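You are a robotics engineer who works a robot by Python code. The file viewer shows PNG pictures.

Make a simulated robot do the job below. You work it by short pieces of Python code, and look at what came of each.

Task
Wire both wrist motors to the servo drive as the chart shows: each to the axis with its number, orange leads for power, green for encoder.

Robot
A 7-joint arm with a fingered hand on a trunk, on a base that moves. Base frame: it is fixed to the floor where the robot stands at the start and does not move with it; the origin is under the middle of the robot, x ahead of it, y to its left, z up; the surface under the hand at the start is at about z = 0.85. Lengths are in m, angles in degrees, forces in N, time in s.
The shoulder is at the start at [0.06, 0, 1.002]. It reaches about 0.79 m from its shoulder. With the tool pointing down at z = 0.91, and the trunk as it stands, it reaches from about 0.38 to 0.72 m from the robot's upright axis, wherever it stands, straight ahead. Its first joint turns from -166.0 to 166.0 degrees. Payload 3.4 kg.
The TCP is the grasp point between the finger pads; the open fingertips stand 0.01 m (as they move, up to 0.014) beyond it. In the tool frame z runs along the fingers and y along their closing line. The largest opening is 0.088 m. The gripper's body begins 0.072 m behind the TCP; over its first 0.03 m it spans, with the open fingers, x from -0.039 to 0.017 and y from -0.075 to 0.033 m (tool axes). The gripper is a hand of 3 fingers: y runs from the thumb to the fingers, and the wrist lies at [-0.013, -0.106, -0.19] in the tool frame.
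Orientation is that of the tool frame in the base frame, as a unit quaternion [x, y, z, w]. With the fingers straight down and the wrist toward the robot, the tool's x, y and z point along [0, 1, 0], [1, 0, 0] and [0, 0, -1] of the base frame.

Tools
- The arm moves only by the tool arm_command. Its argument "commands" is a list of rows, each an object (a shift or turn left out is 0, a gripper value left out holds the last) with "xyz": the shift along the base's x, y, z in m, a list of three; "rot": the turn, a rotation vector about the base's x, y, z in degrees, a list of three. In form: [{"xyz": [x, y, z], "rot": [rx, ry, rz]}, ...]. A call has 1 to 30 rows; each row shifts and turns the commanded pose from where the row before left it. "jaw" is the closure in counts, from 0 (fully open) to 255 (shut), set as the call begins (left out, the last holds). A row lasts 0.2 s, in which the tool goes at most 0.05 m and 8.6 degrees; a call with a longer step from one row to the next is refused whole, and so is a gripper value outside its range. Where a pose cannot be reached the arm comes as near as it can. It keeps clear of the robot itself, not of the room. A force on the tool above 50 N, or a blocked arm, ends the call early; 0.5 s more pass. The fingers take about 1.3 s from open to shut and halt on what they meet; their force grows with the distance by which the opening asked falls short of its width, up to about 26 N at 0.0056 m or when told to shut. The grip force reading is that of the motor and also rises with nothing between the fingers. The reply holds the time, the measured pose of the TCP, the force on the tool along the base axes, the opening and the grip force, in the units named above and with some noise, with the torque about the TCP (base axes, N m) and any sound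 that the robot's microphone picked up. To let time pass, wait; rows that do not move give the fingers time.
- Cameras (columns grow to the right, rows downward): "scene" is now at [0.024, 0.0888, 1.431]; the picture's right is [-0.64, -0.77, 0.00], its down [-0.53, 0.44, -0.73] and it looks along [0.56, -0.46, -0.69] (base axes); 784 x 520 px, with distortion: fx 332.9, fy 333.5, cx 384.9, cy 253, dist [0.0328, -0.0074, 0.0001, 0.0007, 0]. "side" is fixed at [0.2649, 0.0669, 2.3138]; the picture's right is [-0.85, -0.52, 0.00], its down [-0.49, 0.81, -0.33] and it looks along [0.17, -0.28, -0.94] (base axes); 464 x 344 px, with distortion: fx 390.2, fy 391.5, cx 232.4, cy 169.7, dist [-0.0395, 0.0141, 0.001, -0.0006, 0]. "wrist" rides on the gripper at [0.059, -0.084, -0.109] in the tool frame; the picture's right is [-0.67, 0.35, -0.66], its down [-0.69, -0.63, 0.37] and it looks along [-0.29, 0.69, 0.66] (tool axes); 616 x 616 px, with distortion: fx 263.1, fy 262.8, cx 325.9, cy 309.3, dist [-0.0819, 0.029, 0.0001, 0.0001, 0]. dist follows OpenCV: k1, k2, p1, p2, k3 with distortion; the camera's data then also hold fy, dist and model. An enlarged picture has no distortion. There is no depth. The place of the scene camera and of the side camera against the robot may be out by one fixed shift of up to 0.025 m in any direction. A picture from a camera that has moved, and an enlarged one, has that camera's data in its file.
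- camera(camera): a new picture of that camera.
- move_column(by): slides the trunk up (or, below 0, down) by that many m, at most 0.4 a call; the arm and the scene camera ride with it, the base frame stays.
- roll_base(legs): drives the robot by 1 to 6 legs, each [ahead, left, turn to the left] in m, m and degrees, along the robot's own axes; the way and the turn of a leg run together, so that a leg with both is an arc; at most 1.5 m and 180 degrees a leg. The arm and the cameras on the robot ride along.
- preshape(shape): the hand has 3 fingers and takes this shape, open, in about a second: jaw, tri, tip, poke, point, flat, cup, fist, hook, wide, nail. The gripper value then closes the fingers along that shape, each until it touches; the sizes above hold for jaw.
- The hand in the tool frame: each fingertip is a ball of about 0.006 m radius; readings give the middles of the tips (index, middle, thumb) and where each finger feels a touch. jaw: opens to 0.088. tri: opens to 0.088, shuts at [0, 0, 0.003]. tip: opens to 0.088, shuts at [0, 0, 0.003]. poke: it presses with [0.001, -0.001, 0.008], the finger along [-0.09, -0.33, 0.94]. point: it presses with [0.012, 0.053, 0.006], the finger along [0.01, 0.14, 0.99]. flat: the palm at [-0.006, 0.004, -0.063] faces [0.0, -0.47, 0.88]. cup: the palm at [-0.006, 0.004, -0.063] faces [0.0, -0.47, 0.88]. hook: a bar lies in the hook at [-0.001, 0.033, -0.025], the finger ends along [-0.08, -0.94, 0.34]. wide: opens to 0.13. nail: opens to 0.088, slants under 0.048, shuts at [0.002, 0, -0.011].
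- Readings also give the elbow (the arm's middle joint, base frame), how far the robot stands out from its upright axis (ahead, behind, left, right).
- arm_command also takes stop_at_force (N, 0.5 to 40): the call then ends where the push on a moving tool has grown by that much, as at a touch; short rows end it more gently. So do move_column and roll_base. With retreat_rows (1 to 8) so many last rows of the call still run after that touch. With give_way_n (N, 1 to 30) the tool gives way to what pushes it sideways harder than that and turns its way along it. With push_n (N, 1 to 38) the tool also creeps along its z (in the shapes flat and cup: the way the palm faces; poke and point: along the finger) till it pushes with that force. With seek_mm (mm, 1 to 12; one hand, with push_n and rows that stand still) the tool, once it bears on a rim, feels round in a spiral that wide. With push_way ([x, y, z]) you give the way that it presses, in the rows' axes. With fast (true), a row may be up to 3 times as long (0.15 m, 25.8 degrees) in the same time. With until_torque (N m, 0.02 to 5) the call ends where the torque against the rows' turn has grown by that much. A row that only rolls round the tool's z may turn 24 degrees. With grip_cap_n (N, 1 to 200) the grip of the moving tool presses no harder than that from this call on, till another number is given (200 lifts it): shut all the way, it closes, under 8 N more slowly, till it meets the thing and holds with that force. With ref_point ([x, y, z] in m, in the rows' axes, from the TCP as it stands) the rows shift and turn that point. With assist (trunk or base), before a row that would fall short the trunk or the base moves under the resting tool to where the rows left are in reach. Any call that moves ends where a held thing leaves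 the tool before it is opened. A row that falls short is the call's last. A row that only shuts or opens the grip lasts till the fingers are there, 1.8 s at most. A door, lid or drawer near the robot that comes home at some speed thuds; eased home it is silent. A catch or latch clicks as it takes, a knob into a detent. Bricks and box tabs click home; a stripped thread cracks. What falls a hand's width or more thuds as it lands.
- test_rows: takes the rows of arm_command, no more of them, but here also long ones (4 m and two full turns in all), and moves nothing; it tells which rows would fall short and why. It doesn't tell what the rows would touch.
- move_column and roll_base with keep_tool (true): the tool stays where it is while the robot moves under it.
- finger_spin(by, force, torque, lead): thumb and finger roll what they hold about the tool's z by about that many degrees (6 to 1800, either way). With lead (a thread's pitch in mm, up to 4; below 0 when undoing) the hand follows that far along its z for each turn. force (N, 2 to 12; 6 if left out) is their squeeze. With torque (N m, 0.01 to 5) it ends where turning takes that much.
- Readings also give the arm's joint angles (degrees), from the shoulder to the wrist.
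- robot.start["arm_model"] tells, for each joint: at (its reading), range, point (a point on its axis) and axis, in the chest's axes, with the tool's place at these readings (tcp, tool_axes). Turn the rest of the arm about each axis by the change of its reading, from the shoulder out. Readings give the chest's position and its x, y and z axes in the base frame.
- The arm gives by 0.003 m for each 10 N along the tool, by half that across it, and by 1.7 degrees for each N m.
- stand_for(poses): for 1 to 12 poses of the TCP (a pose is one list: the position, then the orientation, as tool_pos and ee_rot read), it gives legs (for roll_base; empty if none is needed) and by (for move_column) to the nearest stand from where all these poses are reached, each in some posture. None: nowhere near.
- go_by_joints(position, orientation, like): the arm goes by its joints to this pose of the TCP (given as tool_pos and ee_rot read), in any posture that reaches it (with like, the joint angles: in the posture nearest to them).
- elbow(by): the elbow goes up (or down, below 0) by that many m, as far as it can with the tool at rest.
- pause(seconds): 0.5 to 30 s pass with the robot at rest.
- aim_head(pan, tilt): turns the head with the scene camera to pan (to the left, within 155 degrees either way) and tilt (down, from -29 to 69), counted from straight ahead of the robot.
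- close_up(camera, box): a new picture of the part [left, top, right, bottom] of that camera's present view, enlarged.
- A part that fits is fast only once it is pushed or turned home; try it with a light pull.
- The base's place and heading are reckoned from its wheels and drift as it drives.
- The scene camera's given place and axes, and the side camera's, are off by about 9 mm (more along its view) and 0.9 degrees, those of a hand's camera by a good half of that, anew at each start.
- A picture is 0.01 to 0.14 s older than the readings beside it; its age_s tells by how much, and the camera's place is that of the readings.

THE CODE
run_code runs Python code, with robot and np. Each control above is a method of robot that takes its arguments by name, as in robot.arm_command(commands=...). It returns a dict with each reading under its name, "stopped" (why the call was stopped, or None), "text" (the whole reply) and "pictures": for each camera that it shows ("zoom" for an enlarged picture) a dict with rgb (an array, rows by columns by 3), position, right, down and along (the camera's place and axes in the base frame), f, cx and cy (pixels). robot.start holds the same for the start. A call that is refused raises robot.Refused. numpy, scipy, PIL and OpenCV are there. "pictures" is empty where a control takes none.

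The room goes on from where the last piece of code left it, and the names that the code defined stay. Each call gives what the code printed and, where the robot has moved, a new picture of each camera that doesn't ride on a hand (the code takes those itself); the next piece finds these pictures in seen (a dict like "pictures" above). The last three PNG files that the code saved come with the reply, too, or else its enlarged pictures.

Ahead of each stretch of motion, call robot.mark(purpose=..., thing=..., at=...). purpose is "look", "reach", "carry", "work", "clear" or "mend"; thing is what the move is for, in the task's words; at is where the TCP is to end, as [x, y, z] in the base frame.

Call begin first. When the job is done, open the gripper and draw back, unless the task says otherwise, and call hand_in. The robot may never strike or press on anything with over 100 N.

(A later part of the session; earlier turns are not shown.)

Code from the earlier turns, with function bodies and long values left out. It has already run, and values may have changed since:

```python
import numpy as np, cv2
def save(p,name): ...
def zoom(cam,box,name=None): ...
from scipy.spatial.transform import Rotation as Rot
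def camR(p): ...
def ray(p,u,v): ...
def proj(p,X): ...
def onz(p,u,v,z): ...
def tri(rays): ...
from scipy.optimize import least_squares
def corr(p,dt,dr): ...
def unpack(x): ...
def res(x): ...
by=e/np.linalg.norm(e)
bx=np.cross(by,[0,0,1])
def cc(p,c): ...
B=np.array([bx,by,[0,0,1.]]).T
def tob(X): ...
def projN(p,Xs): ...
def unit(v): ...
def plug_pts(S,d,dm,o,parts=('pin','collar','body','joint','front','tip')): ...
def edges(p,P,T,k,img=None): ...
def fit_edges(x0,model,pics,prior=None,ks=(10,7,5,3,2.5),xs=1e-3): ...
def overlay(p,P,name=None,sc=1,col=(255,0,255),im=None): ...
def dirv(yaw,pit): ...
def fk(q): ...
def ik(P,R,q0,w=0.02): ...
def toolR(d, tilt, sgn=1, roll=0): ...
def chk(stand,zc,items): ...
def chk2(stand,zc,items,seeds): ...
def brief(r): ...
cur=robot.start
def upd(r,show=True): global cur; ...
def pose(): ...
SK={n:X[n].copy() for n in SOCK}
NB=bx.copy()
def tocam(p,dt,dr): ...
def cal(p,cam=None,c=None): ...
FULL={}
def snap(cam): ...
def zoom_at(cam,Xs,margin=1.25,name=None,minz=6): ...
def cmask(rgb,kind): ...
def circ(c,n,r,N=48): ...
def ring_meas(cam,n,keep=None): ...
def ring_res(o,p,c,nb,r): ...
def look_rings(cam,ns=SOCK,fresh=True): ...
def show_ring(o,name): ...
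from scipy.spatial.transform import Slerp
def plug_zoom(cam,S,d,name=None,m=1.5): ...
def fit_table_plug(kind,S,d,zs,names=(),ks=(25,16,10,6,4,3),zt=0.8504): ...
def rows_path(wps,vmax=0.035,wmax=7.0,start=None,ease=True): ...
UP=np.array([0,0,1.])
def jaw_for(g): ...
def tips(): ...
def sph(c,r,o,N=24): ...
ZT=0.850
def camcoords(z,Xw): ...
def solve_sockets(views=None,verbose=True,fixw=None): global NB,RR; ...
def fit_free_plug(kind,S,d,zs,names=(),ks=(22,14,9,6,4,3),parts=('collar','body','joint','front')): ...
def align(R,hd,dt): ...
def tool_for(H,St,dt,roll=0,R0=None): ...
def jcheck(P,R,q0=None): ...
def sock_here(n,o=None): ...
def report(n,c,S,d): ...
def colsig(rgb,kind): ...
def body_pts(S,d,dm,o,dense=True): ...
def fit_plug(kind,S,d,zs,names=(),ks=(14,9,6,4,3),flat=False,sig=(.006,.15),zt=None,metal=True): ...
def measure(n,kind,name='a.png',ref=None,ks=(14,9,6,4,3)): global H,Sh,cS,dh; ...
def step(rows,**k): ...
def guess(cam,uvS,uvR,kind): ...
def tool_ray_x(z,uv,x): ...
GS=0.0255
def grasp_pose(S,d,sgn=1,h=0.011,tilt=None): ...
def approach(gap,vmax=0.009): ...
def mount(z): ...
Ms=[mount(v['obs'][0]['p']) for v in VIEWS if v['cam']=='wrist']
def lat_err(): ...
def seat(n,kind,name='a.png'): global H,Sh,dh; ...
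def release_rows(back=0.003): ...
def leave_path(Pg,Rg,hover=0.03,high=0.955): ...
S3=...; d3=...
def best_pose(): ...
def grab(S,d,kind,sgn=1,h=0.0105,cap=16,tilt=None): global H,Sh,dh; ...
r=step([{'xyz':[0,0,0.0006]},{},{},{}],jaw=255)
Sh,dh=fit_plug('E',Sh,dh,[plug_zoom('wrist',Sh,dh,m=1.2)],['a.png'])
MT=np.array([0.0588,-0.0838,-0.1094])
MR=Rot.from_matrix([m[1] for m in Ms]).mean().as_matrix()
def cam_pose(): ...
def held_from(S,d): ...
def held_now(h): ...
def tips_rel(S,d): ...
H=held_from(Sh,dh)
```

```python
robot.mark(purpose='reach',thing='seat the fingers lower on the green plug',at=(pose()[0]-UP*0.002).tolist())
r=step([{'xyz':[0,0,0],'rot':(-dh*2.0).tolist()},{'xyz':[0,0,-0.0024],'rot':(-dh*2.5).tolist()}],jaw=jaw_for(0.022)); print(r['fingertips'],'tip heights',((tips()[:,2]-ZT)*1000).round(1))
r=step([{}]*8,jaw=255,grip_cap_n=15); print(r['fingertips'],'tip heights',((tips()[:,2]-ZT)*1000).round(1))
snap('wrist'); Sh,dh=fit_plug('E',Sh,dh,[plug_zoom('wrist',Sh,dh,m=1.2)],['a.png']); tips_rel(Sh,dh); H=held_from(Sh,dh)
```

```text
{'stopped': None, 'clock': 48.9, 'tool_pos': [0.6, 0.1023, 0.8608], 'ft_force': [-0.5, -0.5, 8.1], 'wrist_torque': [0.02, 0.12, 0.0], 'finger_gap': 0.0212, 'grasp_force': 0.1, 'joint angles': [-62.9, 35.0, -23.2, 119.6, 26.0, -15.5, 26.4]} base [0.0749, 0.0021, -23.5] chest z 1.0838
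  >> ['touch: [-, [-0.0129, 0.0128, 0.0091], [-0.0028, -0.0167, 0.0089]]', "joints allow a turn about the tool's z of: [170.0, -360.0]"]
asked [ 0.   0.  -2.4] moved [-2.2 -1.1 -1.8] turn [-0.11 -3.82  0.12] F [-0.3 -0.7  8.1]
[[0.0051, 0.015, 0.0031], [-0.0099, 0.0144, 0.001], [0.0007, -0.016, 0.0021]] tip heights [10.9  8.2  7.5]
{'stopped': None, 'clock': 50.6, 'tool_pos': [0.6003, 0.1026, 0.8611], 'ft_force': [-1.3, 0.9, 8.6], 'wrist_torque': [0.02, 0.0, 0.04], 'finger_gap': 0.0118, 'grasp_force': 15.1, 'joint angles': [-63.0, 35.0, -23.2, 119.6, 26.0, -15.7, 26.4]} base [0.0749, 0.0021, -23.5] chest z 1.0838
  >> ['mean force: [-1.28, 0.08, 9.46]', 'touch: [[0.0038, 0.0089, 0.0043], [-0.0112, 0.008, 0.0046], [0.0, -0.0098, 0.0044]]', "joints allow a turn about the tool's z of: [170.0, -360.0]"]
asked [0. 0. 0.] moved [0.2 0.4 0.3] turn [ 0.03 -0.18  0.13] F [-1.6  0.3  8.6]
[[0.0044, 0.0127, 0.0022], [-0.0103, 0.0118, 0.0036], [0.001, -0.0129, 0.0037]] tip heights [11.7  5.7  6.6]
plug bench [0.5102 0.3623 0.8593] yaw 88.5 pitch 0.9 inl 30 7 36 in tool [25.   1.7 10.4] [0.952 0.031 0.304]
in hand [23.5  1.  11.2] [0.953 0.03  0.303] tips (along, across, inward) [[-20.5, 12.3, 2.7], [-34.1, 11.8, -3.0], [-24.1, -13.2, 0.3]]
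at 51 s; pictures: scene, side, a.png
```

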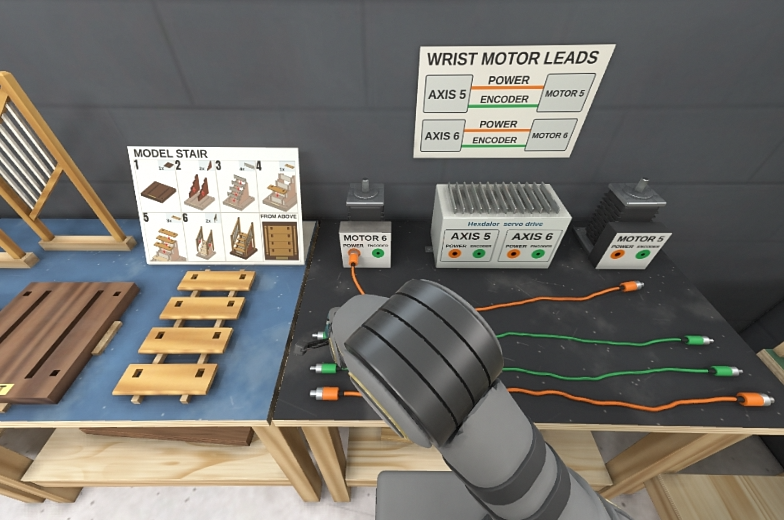

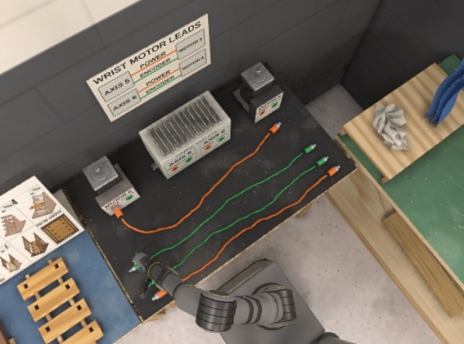

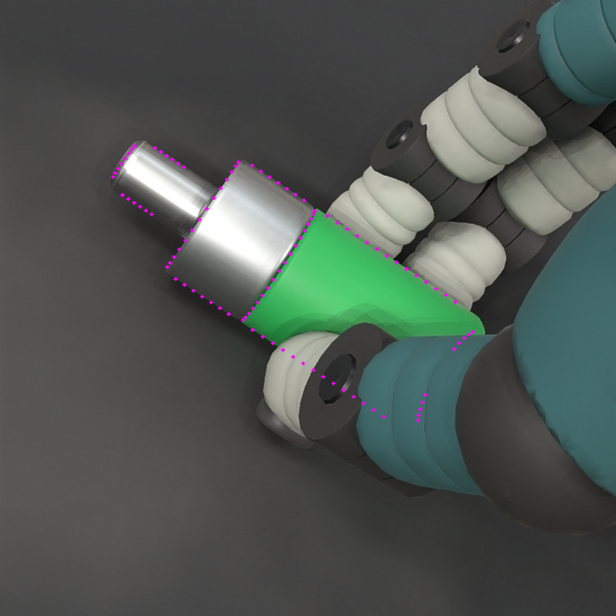

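```python
def carry(n,kind,roll,high=0.95,gap=0.030,what='',via=None):
    Pt,Rt=tool_for(H,SK[n]-NB*gap,NB,roll); print('home posture',jcheck(*tool_for(H,SK[n],NB,roll),q0=[0,50,0,70,0,50,110*np.sign(H[1][0])]))
    P,R=pose(); sl=Slerp([0,1],Rot.from_matrix([R,Rt]))
    if via is None:
        Pa=P+(Pt-P)*0.25; Pa[2]=high-0.01; Pb=P+(Pt-P)*0.75; Pb[2]=high-0.005
        via=[(Pa,0.3),(Pb,0.8)]
    rows=rows_path([(P+UP*0.022,sl(0.03).as_matrix())]+[(p,sl(f).as_matrix()) for p,f in via]+[(Pt,Rt)]); print(len(rows),'rows')
    t=robot.test_rows(commands=rows+[{'xyz':(NB*(gap+0.012)).tolist()}]); print(t['text'])
    if 'every row' not in t['text']: return False
    robot.mark(purpose='carry',thing=what,at=Pt.tolist())
    r=step(rows); print(r['fingertips'])
    if r['stopped']: return False
    return True
def measure(n,kind,name='a.png',ref=None,ks=(14,9,6,4,3)):
    global H,Sh,dh,cS
    snap('wrist'); Sh,dh=held_now(H)
    Sh,dh=fit_plug(kind,Sh,dh,[plug_zoom('wrist',Sh+dh*0.005,dh,m=1.2)],[name],ks=ks); H=held_from(Sh,dh)
    cs=[]
    for m in ([n,n[:2]+('E' if n[2]=='P' else 'P')] if ref is None else ref):
        o=ring_meas('wrist',m)
        if o is not None and o['cov']>0.6: cs.append((sock_here(m,o)+SK[n]-SK[m],o['cov']**4*(2 if m==n else 1)))
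    cS=np.average([c for c,w in cs],0,[w for c,w in cs]) if cs else SK[n].copy()
    if not cs: print('no ring seen, using map')
    report(n,cS,Sh,dh); tips_rel(Sh,dh)
def approach(gap,vmax=0.009):
    Pt,Rt=tool_for(H,cS-NB*(0.0125+gap),NB,R0=cam_pose()[1]); P,R=cam_pose()
    wps=[(Pt-NB*0.005,Rt),(Pt,Rt)] if (Pt-P)@NB>0.010 else [(Pt,Rt)]
    return step(rows_path(wps,vmax=vmax,wmax=3,start=(P,R)))
if carry('M6E','E',32,what='green encoder plug to the ENCODER socket of motor 6'):
    measure('M6E','E',ref=['M6E']); save(FULL['wrist'],'b.png')
```

```text
home posture (array([-21.,  56.,  -0.,  57., -13.,  56., 126.]), np.float64(0.0))
14 rows
every row is in reach
fingertips at the last pose, as now bent (base frame): [[0.747, -0.083, 0.899], [0.736, -0.076, 0.895], [0.753, -0.061, 0.911]]
{'stopped': None, 'clock': 54.1, 'tool_pos': [0.709, -0.0559, 0.9068], 'ft_force': [-1.5, 0.5, -0.2], 'wrist_torque': [-0.03, 0.05, 0.02], 'finger_gap': 0.0119, 'grasp_force': 10.3, 'joint angles': [-56.3, 67.9, -65.2, 69.9, 55.1, 61.0, 95.3]} base [0.0749, 0.0021, -23.5] chest z 1.0837
  >> ['touch: [[0.0053, 0.008, 0.0036], [-0.0091, 0.0085, 0.0023], [0.0012, -0.0091, 0.0029]]', "joints allow a turn about the tool's z of: [50.0, -40.0]"]
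asked [ 161.3 -102.1   48.6] moved [ 163.2 -101.4   45.7] turn [ 28.94  30.   -84.43] F [-1.6 -0.1 -0.2]
[[0.0053, 0.0119, 0.0044], [-0.0093, 0.0126, 0.003], [0.0015, -0.0131, 0.002]]
plug bench [0.6971 0.237  0.9015] yaw 2.3 pitch -2.6 inl 30 6 36 in tool [22.4  1.  13.4] [0.935 0.024 0.355]
socket here - map [ 1.4 -0.9 -1.9] cov 0.91 rms 0.09
pin tip - hole (ahead,left,up) mm [-17.4   3.5  -3.7] yaw 2.2 pitch -2.6
in hand [23.3  0.5 12.7] [0.934 0.023 0.355] tips (along, across, inward) [[-19.5, 11.8, 1.4], [-33.6, 12.9, -2.5], [-24.5, -13.1, 2.3]]
at 54 s; pictures: scene, side, a.png, b.png
```

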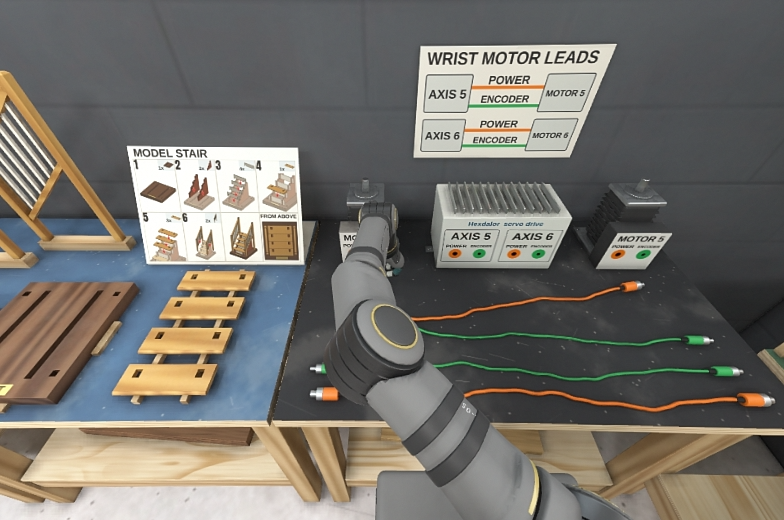

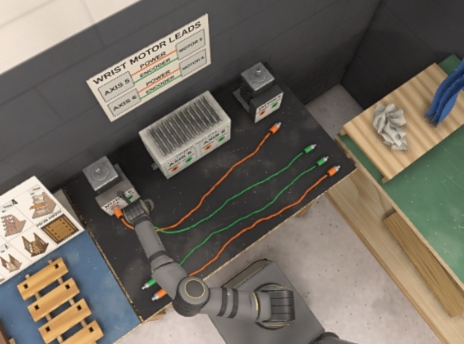

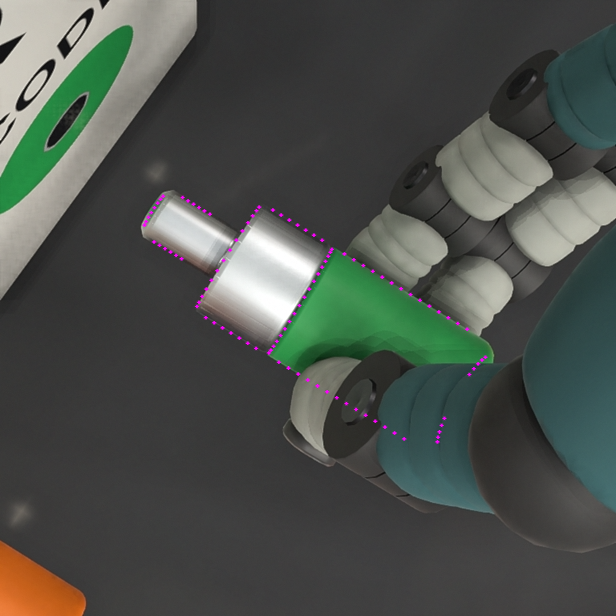

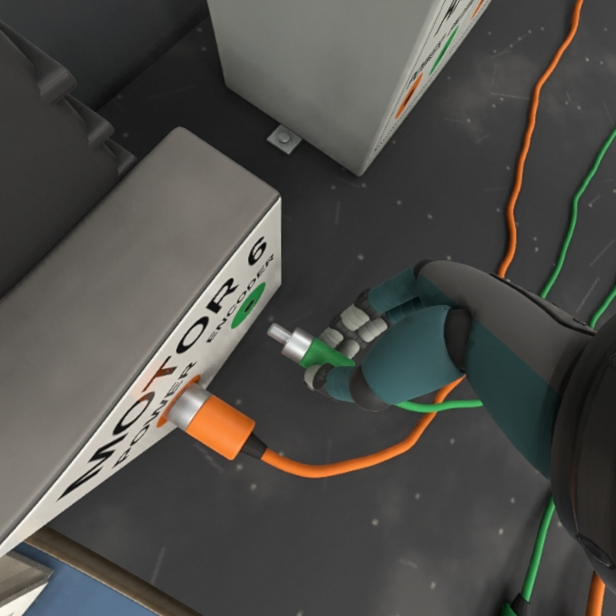

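```python
cFar=cS.copy(); wFar=FULL['wrist']
r=approach(0.0035); measure('M6E','E',ref=['M6E']); print('vs far reading',(tob(cS-cFar)*1000).round(1))
```

```text
{'stopped': None, 'clock': 55.5, 'tool_pos': [0.7211, -0.0632, 0.9084], 'ft_force': [-0.2, -0.3, -0.8], 'wrist_torque': [0.03, 0.01, -0.03], 'finger_gap': 0.0128, 'grasp_force': 10.2, 'joint angles': [-55.8, 69.7, -67.2, 67.9, 56.6, 60.4, 97.8]} base [0.0749, 0.0021, -23.5] chest z 1.0807
  >> ['touch: [[0.0059, 0.0085, 0.0039], [-0.0086, 0.008, 0.0027], [0.0017, -0.0095, 0.0033]]', "joints allow a turn about the tool's z of: [40.0, -40.0]"]
asked [13.6 -2.   2. ] moved [14.  -1.8  1.6] turn [ 0.   -2.63 -2.24] F [-0.1 -0.4 -0.8]
plug bench [0.7123 0.2329 0.9068] yaw -1.0 pitch -0.2 inl 30 6 36 in tool [24.2  0.8 11.2] [0.936 0.042 0.349]
socket here - map [-1.  -0.3  5.9] cov 0.88 rms 18.96
pin tip - hole (ahead,left,up) mm [ 0.3 -1.9 -5.7] yaw -1.1 pitch -0.2
in hand [23.3  1.1 12.4] [0.936 0.041 0.349] tips (along, across, inward) [[-19.8, 11.6, 1.9], [-33.4, 12.9, -2.6], [-24.7, -13.2, 2.1]]
vs far reading [-2.4  0.6  7.8]
at 55 s; pictures: scene, side, a.png
```

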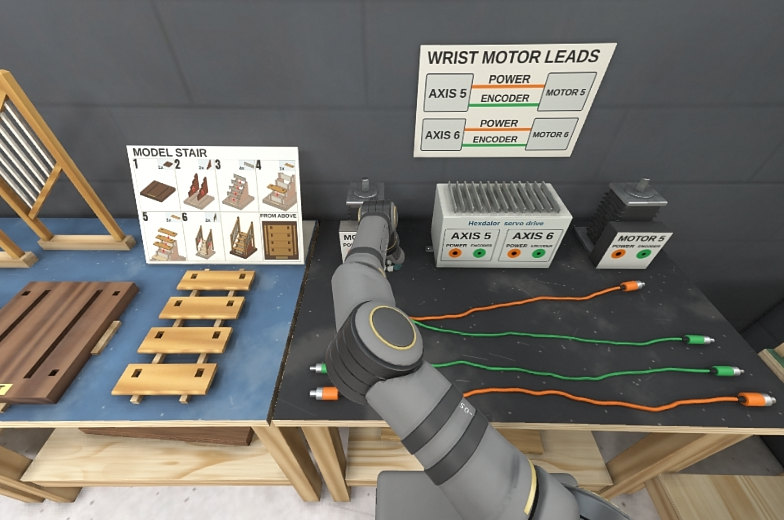

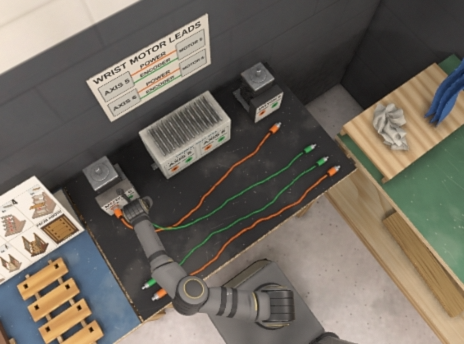

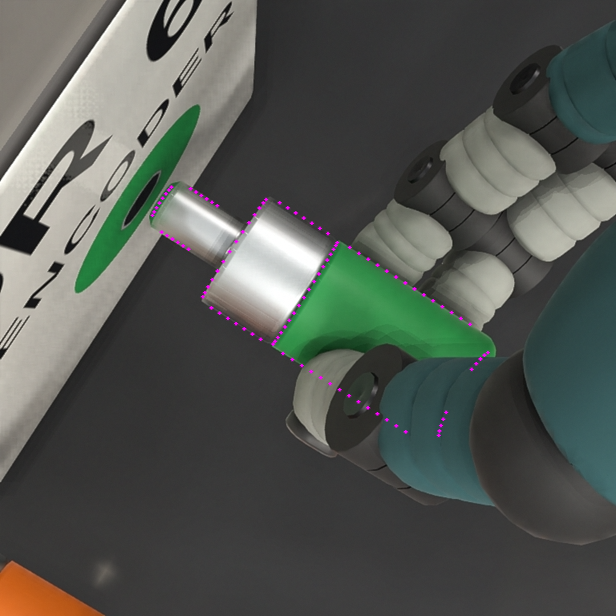

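```python
def sock_here(n,o=None):
    o=o or ring_meas('wrist',n)
    if o is None: print('ring not seen'); return None
    p=cal(o['p']); oo,d=ray(p,*o['E'][0]); c0=oo+d*np.linalg.norm(SK[n]-oo)
    s=least_squares(lambda c:ring_res(o,p,c,NB,0.016),c0,x_scale=1e-3,loss='soft_l1')
    print('socket here - map',(tob(s.x-SK[n])*1000).round(1),'cov',round(o['cov'],2),'rms',s.fun.std().round(2)); return s.x
measure('M6E','E',ref=['M6E']); print('vs far reading',(tob(cS-cFar)*1000).round(1))
```

```text
plug bench [0.7123 0.2329 0.9068] yaw -1.0 pitch -0.2 inl 30 6 36 in tool [24.2  0.8 11.2] [0.937 0.041 0.348]
socket here - map [ 2.5 -1.  -0.7] cov 0.82 rms 0.24
pin tip - hole (ahead,left,up) mm [-3.2 -1.2  0.9] yaw -1.1 pitch -0.2
in hand [23.3  1.1 12.5] [0.937 0.04  0.348] tips (along, across, inward) [[-19.8, 11.6, 1.9], [-33.4, 12.8, -2.5], [-24.7, -13.2, 2.2]]
vs far reading [ 1.1 -0.1  1.2]
at 55 s; pictures: a.png
```

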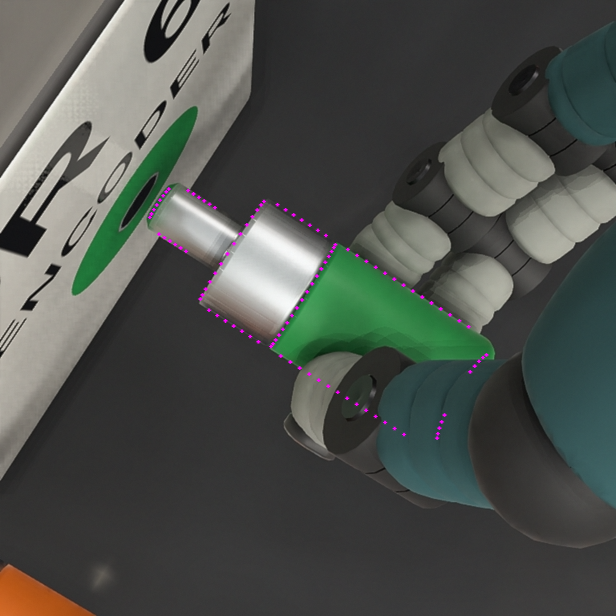

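```python
def feed(what,depth=0.0075):
    robot.mark(purpose='work',thing=what,at=(pose()[0]+NB*0.016).tolist())
    e,g=lat_err(); L=g+depth; n=int(np.ceil((L-0.0005)/0.002))
    rows=[{'xyz':(e+NB*0.0005).tolist()}]+[{'xyz':(NB*(L-0.0005)/n).tolist()}]*n
    r=step(rows,stop_at_force=4); return r
def view(name='a.png'):
    snap('wrist'); S,d=held_now(H); plug_zoom('wrist',S+d*0.005,d,name,m=1.2)
r=feed('push the green plug into the ENCODER socket of motor 6'); view()
```

```text
{'stopped': "stopped in row 7: the force on the tool changed by as much as was asked; the commanded pose now lies on the row's line, as far along as the tool got", 'clock': 57.7, 'tool_pos': [0.7274, -0.0656, 0.9085], 'ft_force': [0.3, 0.1, -0.6], 'wrist_torque': [-0.01, -0.07, -0.01], 'finger_gap': 0.0115, 'grasp_force': 15.5, 'joint angles': [-53.8, 70.8, -66.9, 64.6, 56.4, 61.1, 98.8]} base [0.075, 0.0021, -23.5] chest z 1.0807
  >> ['touch: [[0.0038, 0.008, 0.0047], [-0.0093, 0.007, 0.0016], [0.001, -0.0096, 0.0032]]', "joints allow a turn about the tool's z of: [40.0, -50.0]", "stopped in row 7: the force on the tool changed by as much as was asked; the commanded pose now lies on the row's line, as far along as the tool got"]
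asked [10.7  1.2 -0.9] moved [6.7 0.3 0.1] turn [-0.01 -0.03  0.11] F [ 0.2  0.2 -0.6]
at 58 s; pictures: scene, side, a.png
```

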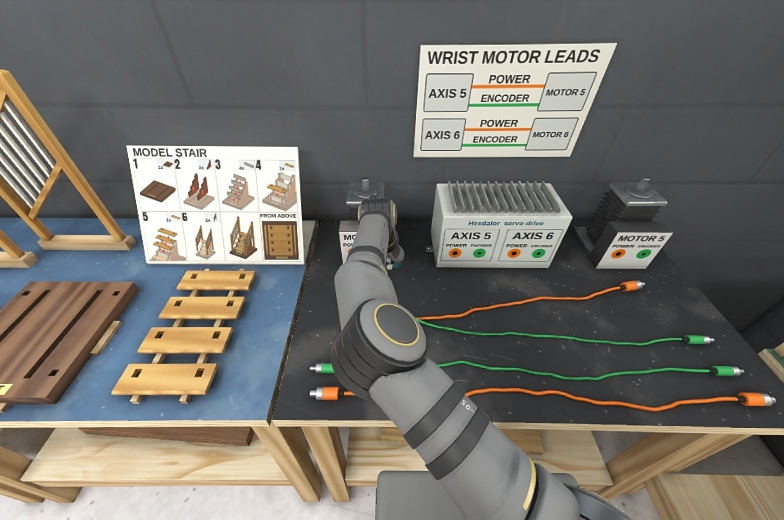

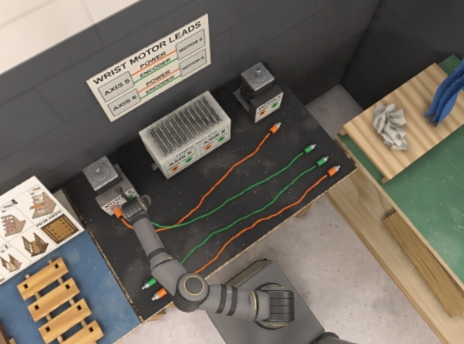

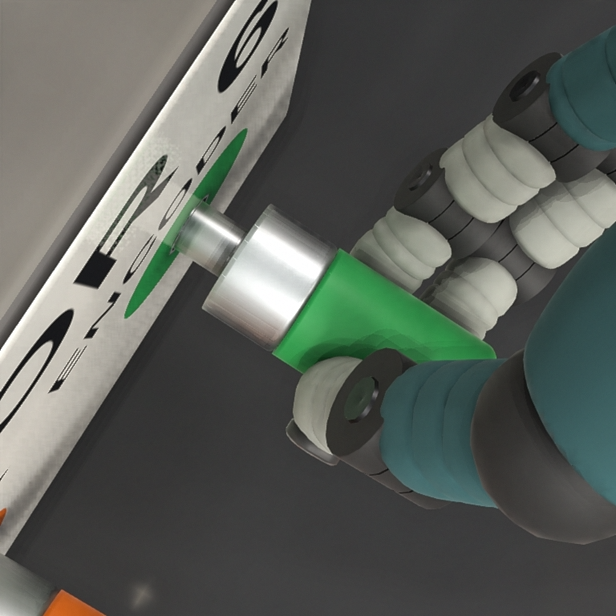

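```python
def home(L):
    n=int(np.ceil(L/0.0022)); r=step([{'xyz':(NB*L/n).tolist()}]*n,stop_at_force=18,grip_cap_n=22); return r
r=home(0.0155); view()
```

```text
{'stopped': None, 'clock': 59.8, 'tool_pos': [0.7384, -0.0719, 0.9086], 'ft_force': [-9.8, 2.7, 0.6], 'wrist_torque': [-0.02, 0.03, 0.03], 'finger_gap': 0.0109, 'grasp_force': 21.9, 'joint angles': [-49.9, 72.6, -66.4, 57.9, 56.0, 63.2, 100.7]} base [0.0749, 0.0021, -23.5] chest z 1.0806
  >> ['touch: [[-0.0005, 0.008, 0.0036], [-0.0101, 0.0078, 0.0022], [-0.002, -0.0085, 0.0031]]', "joints allow a turn about the tool's z of: [20.0, -50.0]", 'heard: snap']
asked [15.5  0.   0. ] moved [12.6 -1.3  0.1] turn [-0.09  0.33  0.11] F [-10.1  -1.5   0.6]
at 60 s; pictures: scene, side, a.png
```

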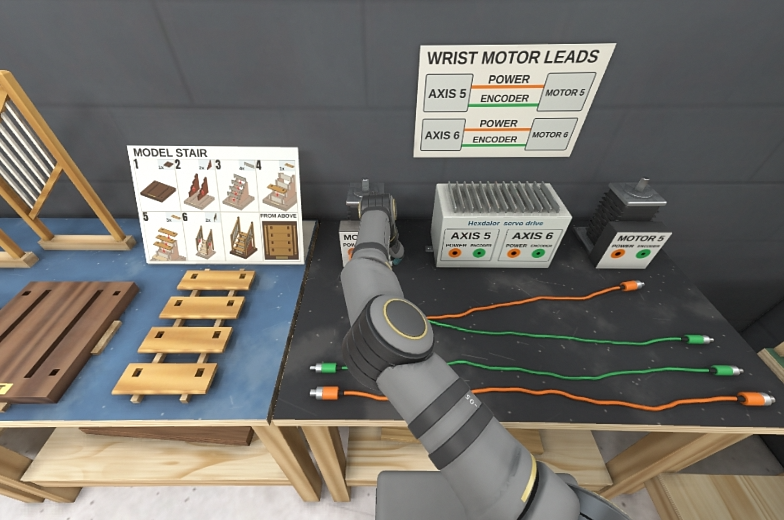

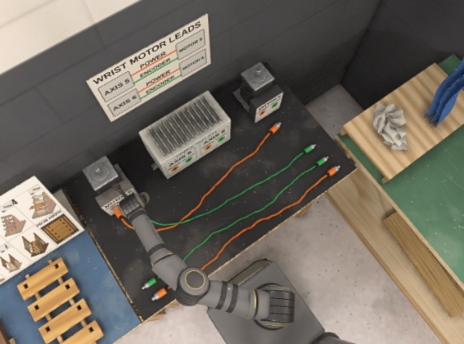

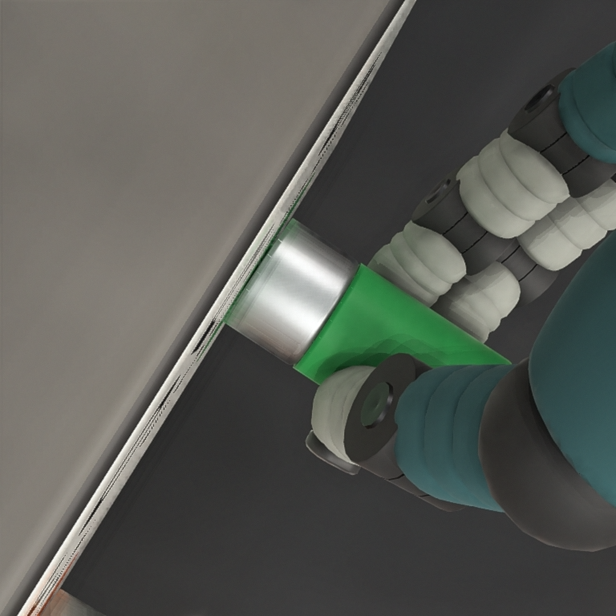

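```python
def pull(what):
    f=-(np.array(cur['ft_force'])@NB); L=(max(f,0)+4.5)*0.0006
    robot.mark(purpose='work',thing=what,at=(pose()[0]-NB*L).tolist())
    r=step([{'xyz':(-NB*L/4).tolist()}]*4+[{}]); view(); return r
r=pull('light pull on the green plug in motor 6')
```

```text
{'stopped': None, 'clock': 61.0, 'tool_pos': [0.7362, -0.0691, 0.908], 'ft_force': [6.9, -3.0, 1.2], 'wrist_torque': [-0.07, -0.07, 0.12], 'finger_gap': 0.0109, 'grasp_force': 22.5, 'joint angles': [-51.7, 71.6, -66.4, 61.2, 56.0, 61.7, 99.8]} base [0.0751, 0.002, -23.5] chest z 1.0828
  >> ['touch: [[0.0013, 0.0081, 0.0044], [-0.0083, 0.0086, 0.0023], [0.0004, -0.0095, 0.0026]]', "joints allow a turn about the tool's z of: [30.0, -50.0]"]
asked [-8.7 -0.   0. ] moved [-3.1  1.7 -0.6] turn [-0.07 -0.69 -0.24] F [7.5 0.  1.2]
at 61 s; pictures: scene, side, a.png
```

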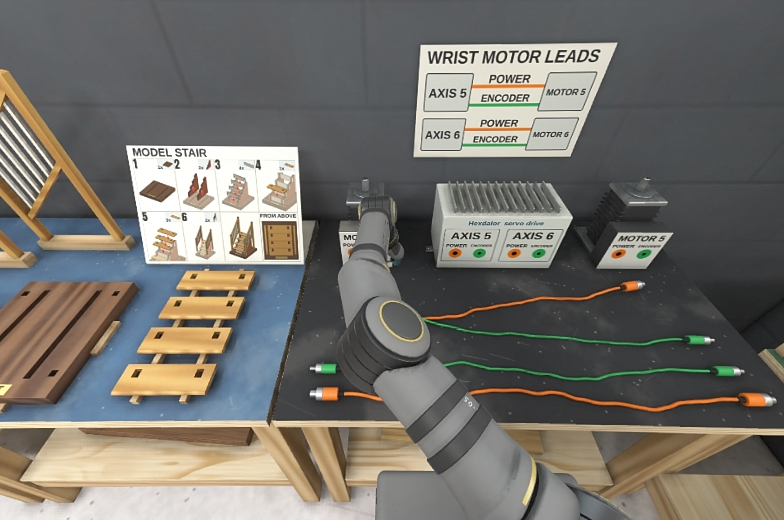

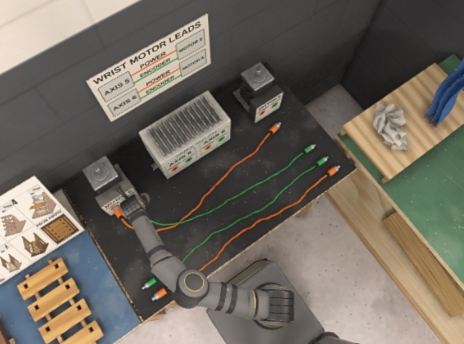

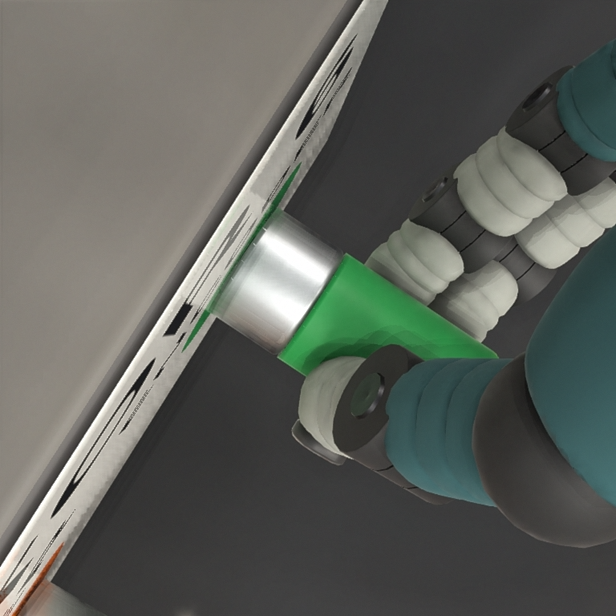

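```python
GR={'E':dict(roll=-5,gap=0.031,tilt=17),'P':dict(roll=-2,gap=0.035,tilt=18)}
def grasp_pose(S,d,kind,sgn=1,h=0.0112):
    g=GR[kind]; R=toolR(d,g['tilt'],sgn,g['roll']*sgn); P=S-d*GS; P[2]=ZT+h; return P,R
S2=B@np.array([0.4325,0.353,0.859]); d2=by.copy()
Pg,Rg=grasp_pose(S2,d2,'E')
rows=release_rows()+leave_path(Pg,Rg); print(len(rows))
t=robot.test_rows(commands=rows+[{'xyz':[0,0,-0.032]}]); print(t['text'])
if 'every row' in t['text']:
    robot.mark(purpose='clear',thing='let go of the green plug in motor 6',at=(pose()[0]-pose()[1][:,2]*0.035).tolist())
    r=step(rows[:2],jaw=jaw_for(0.031))
    robot.mark(purpose='reach',thing='left plug of the near green encoder lead',at=Pg.tolist())
    r=step(rows[2:])
    w=snap('wrist'); save(w,'b.png')
    S2,d2=fit_plug('E',S2,d2,[plug_zoom('wrist',S2,d2)],['a.png'],flat=True,zt=ZT,ks=(25,16,10,6,4,3))
```

```text
17
every row is in reach
fingertips at the last pose, as now bent (base frame): [[0.536, 0.124, 0.857], [0.532, 0.114, 0.855], [0.514, 0.134, 0.856]]
{'stopped': None, 'clock': 62.1, 'tool_pos': [0.7372, -0.0695, 0.9078], 'ft_force': [-0.8, 0.4, 0.4], 'wrist_torque': [0.0, -0.03, -0.02], 'finger_gap': 0.0286, 'grasp_force': 0.0, 'joint angles': [-51.0, 72.0, -66.2, 60.0, 55.9, 62.3, 100.3]} base [0.0748, 0.0021, -23.5] chest z 1.0815
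  >> ["joints allow a turn about the tool's z of: [30.0, -50.0]"]
asked [3. 0. 0.] moved [ 1.1  0.  -0.2] turn [0.17 0.39 0.03] F [-0.9  0.   0.4]
{'stopped': None, 'clock': 65.9, 'tool_pos': [0.5241, 0.1277, 0.8922], 'ft_force': [-0.1, -0.4, -0.2], 'wrist_torque': [-0.01, 0.0, -0.01], 'finger_gap': 0.0323, 'grasp_force': 0.1, 'joint angles': [-101.7, 28.8, -52.1, 134.0, 35.7, -10.1, 28.8]} base [0.0749, 0.0021, -23.5] chest z 1.0828
  >> ["joints allow a turn about the tool's z of: [0.0, -310.0]"]
asked [-272.3   94.8  -16.8] moved [-274.4   94.9  -15.6] turn [-32.51 -25.46  85.84] F [ 0.1 -0.4 -0.2]
plug bench [0.4321 0.3529 0.8589] yaw 91.1 pitch 0.9 inl 30 14 34 in tool [14.6  0.5 39.3] [ 0.963 -0.021  0.269]
at 66 s; pictures: scene, side, b.png, a.png
```

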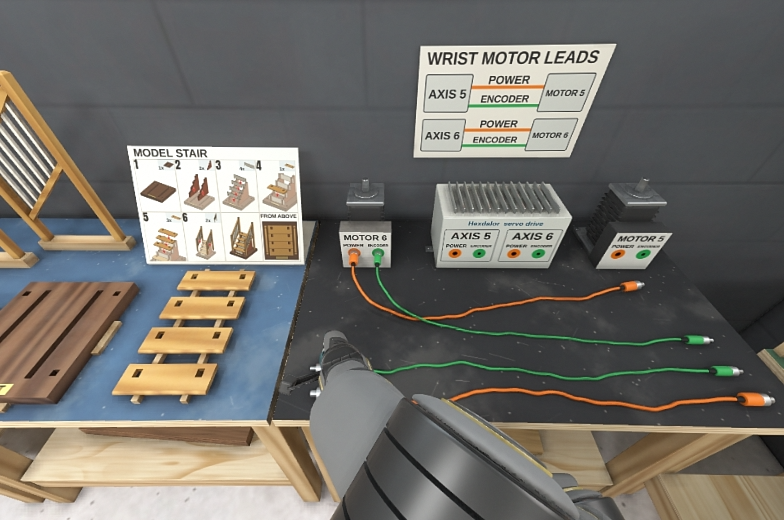

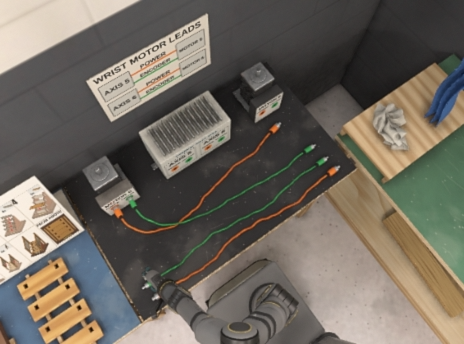

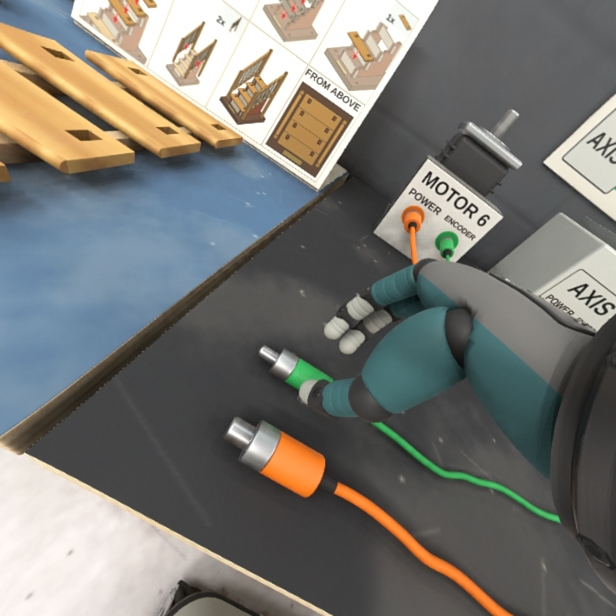

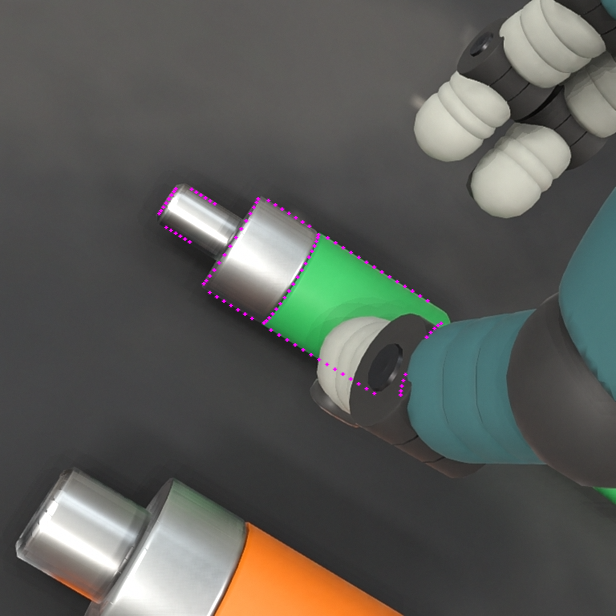

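```python
S1,d1=guess('wrist',(251,442),(318,472),'P')
S1,d1=fit_plug('P',S1,d1,[plug_zoom('wrist',S1,d1)],['b.png'],flat=True,zt=ZT,ks=(25,16,10,6,4,3))
def grab(S,d,kind,sgn=1,h=0.0112,cap=15,fz_want=5.0):
    global H,Sh,dh
    d=unit([d[0],d[1],0]); Pg,Rg=grasp_pose(S,d,kind,sgn,h)
    r=step(rows_path([(Pg,Rg)],vmax=0.014,start=best_pose())); print('tip heights',((tips()[:,2]-ZT)*1000).round(1))
    fz=r['ft_force'][2]; touch=r.get('touch') and any(t is not None for t in r['touch'])
    dz=float(np.clip((fz_want-fz)*0.0005,0,0.002)) if touch else 0.0028
    r=step([{'xyz':[0,0,-dz]}]+[{}]*8,jaw=255,grip_cap_n=cap); print(r['fingertips'],'tip heights',((tips()[:,2]-ZT)*1000).round(1))
    snap('wrist'); Sh,dh=fit_plug(kind,S,d,[plug_zoom('wrist',S,d,m=1.2)],['a.png']); tips_rel(Sh,dh); H=held_from(Sh,dh)
grab(S2,d2,'E')
```

```text
plug bench [0.3807 0.343  0.8604] yaw 90.2 pitch 0.4 inl 30 30 31 in tool [  6.6 -50.5  30.7] [ 0.96  -0.008  0.278]
{'stopped': None, 'clock': 67.1, 'tool_pos': [0.5284, 0.1251, 0.8619], 'ft_force': [-0.6, -0.5, 4.2], 'wrist_torque': [0.07, 0.11, -0.04], 'finger_gap': 0.0323, 'grasp_force': 0.1, 'joint angles': [-87.7, 31.2, -38.6, 132.9, 28.1, -16.4, 34.2]} base [0.0749, 0.0021, -23.5] chest z 1.0829
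  >> ['touch: [-, -, [-0.0043, -0.0243, 0.0084]]', "joints allow a turn about the tool's z of: [20.0, -360.0]"]
asked [  4.1  -0.5 -30.7] moved [  5.   -0.7 -30.3] turn [0.22 0.45 1.33] F [-0.3 -0.7  4.2]
tip heights [11.8  8.5  8.7]
{'stopped': None, 'clock': 69.8, 'tool_pos': [0.53, 0.1259, 0.8619], 'ft_force': [1.2, 0.4, 4.1], 'wrist_torque': [-0.03, -0.06, 0.03], 'finger_gap': 0.0104, 'grasp_force': 14.8, 'joint angles': [-87.7, 31.3, -38.5, 132.8, 28.1, -16.7, 34.2]} base [0.0749, 0.0021, -23.5] chest z 1.0829
  >> ['mean force: [1.07, -0.13, 4.0]', 'touch: [[0.006, 0.0084, 0.0046], [-0.0097, 0.0083, 0.0055], [-0.0002, -0.0104, 0.0032]]', "joints allow a turn about the tool's z of: [20.0, -360.0]"]
asked [ 0.   0.  -0.4] moved [1.1 1.4 0. ] turn [ 0.06 -0.32  0.05] F [0.9 0.8 4.1]
[[0.0059, 0.0111, 0.0037], [-0.0092, 0.0108, 0.0031], [-0.0001, -0.0136, 0.0032]] tip heights [11.   7.2  7.6]
plug bench [0.4328 0.3517 0.8591] yaw 91.7 pitch 0.8 inl 30 8 31 in tool [21.6 -1.6  9.3] [ 0.961 -0.008  0.276]
in hand [23.4 -0.6 10.7] [ 0.961 -0.01   0.277] tips (along, across, inward) [[-18.8, 11.5, 1.9], [-33.5, 11.0, -1.7], [-24.5, -13.3, 0.7]]
at 70 s; pictures: scene, side, b.png, a.png
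```

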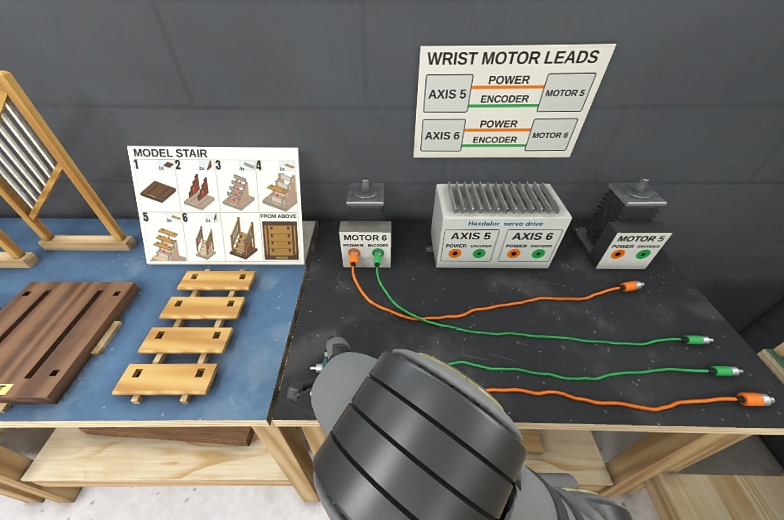

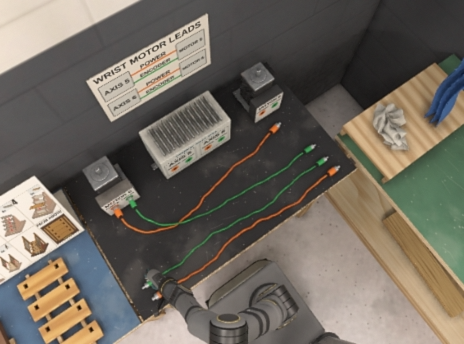

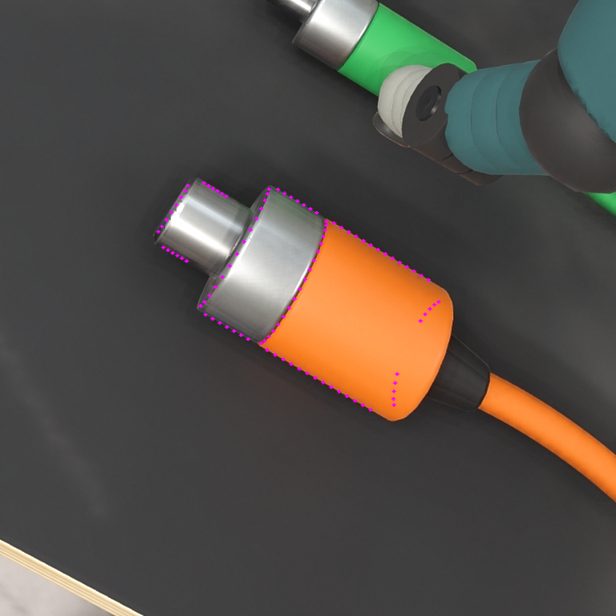

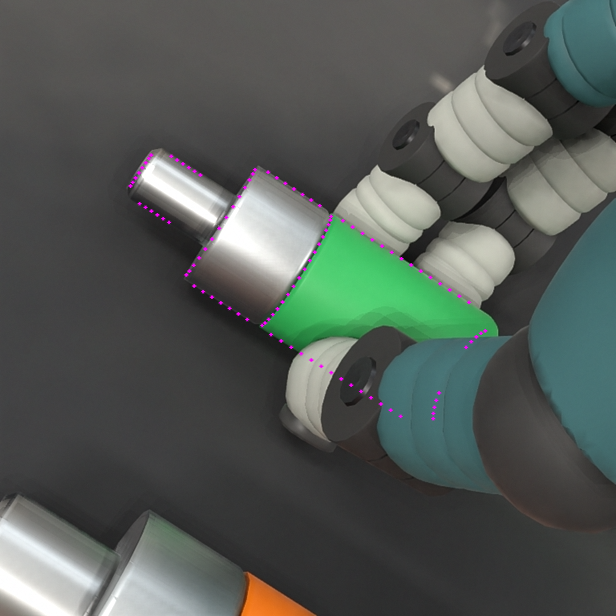

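```python
snap('scene'); snap('side')
pts=[B@np.array([0.726,0.09,1.02]),B@np.array([0.9,-0.1,1.05]),B@np.array([0.726,-0.06,0.9])]
zc=zoom_at('scene',pts,1.1,'a.png'); zsd=zoom_at('side',pts,1.1,'b.png')
```

```text
at 70 s; pictures: a.png, b.png
```

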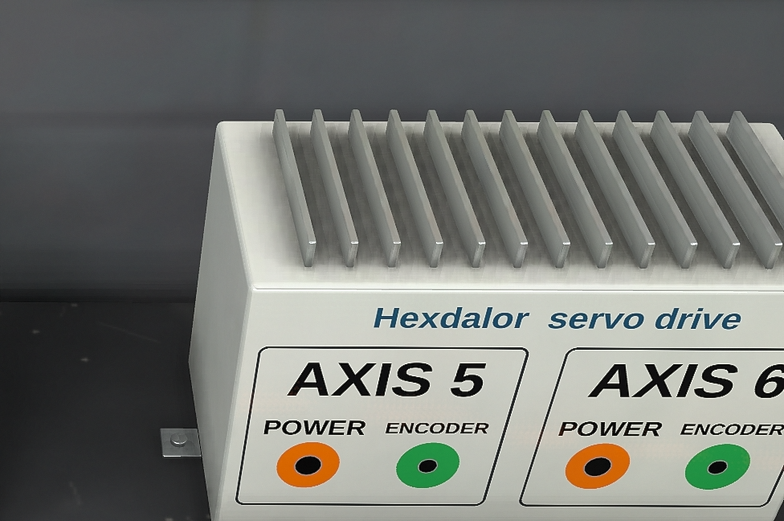

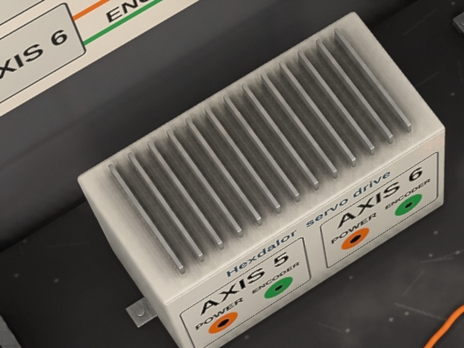

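```python
def ona(p,u,v,a): o,d=ray(p,u,v); return o+d*(a-o@bx)/(d@bx)
p=cal(zc); top=ona(p,400,289,0.7265); fb=onz(p,307,268,top[2]); ft=ona(p,312,243,fb@bx)
print('top edge',tob(top),'fin foot',tob(fb),'fin top',tob(ft))
HOUS=np.array([[x,y,z] for x,z in [(0.078,-0.122),(0.071,-0.108),(0.077,-0.141),(0.056,-0.108)] for y in (-0.075,-0.11)])
def hous(n,roll):
    Pt,Rt=tool_for(H,SK[n]+NB*0.006,NB,roll); h=Pt+HOUS@Rt.T; print('roll',roll,'housing (past face, above bench)',[(round((x-SK[n])@NB*1000),round((x[2]-ZT)*1000)) for x in h])
for ro in (15,25): hous('A5E',ro)
```

```text
top edge [0.7265 0.0098 1.0191] fin foot [0.7428 0.0513 1.0191] fin top [0.7428 0.051  1.0336]
roll 15 housing (past face, above bench) [(22, 213), (23, 223), (20, 199), (20, 208), (16, 231), (17, 240), (5, 195), (6, 204)]
roll 25 housing (past face, above bench) [(22, 217), (23, 232), (20, 203), (20, 218), (16, 233), (17, 248), (5, 200), (6, 214)]
at 70 s; pictures: none, as the robot has not moved
```

```python
def bp(a,l,z): return B@np.array([a,l,z])
ok=carry('A5E','E',20,what='green encoder plug to the ENCODER socket of axis 5',via=[(bp(0.525,0.27,0.945),0.35),(bp(0.61,0.13,0.955),0.8),(bp(0.65,0.01,0.925),0.98)],gap=0.031)
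if ok:
    measure('A5E','E'); save(FULL['wrist'],'b.png')
```

```text
home posture (array([  3.,  49.,  -0.,  69., -22.,  50., 108.]), np.float64(0.0))
16 rows
every row is in reach
fingertips at the last pose, as now bent (base frame): [[0.643, -0.322, 0.902], [0.63, -0.315, 0.899], [0.648, -0.298, 0.91]]
{'stopped': None, 'clock': 73.7, 'tool_pos': [0.6028, -0.2933, 0.9092], 'ft_force': [0.2, 0.5, 0.0], 'wrist_torque': [-0.04, 0.0, -0.04], 'finger_gap': 0.0097, 'grasp_force': 10.5, 'joint angles': [-38.4, 65.9, -69.5, 81.6, 53.1, 54.8, 67.3]} base [0.0749, 0.0021, -23.5] chest z 1.0829
  >> ['touch: [[0.0057, 0.0071, 0.0036], [-0.0094, 0.0066, 0.0028], [-0.0002, -0.0099, 0.0033]]', "joints allow a turn about the tool's z of: [50.0, -30.0]"]
asked [ 234.9 -354.1   48. ] moved [ 235.2 -354.6   47.3] turn [ 18.67  20.5  -90.02] F [-0.   0.5  0. ]
[[0.005, 0.0106, 0.0044], [-0.0092, 0.0108, 0.0031], [0.0011, -0.014, 0.0029]]
plug bench [ 0.6944 -0.0242  0.9047] yaw -1.5 pitch -2.9 inl 30 7 36 in tool [22.2 -0.6 11.5] [0.949 0.032 0.313]
socket here - map [ 0.8 -0.7 -0.3] cov 0.92 rms 0.32
socket here - map [ 1.  -0.7 -0.5] cov 0.89 rms 0.43
pin tip - hole (ahead,left,up) mm [-20.    0.2  -2.1] yaw -1.6 pitch -2.9
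in hand [23.2 -0.4 11.9] [0.949 0.029 0.314] tips (along, across, inward) [[-19.3, 11.5, 1.4], [-33.1, 12.1, -1.8], [-24.1, -12.9, 1.6]]
at 74 s; pictures: scene, side, a.png, b.png
```

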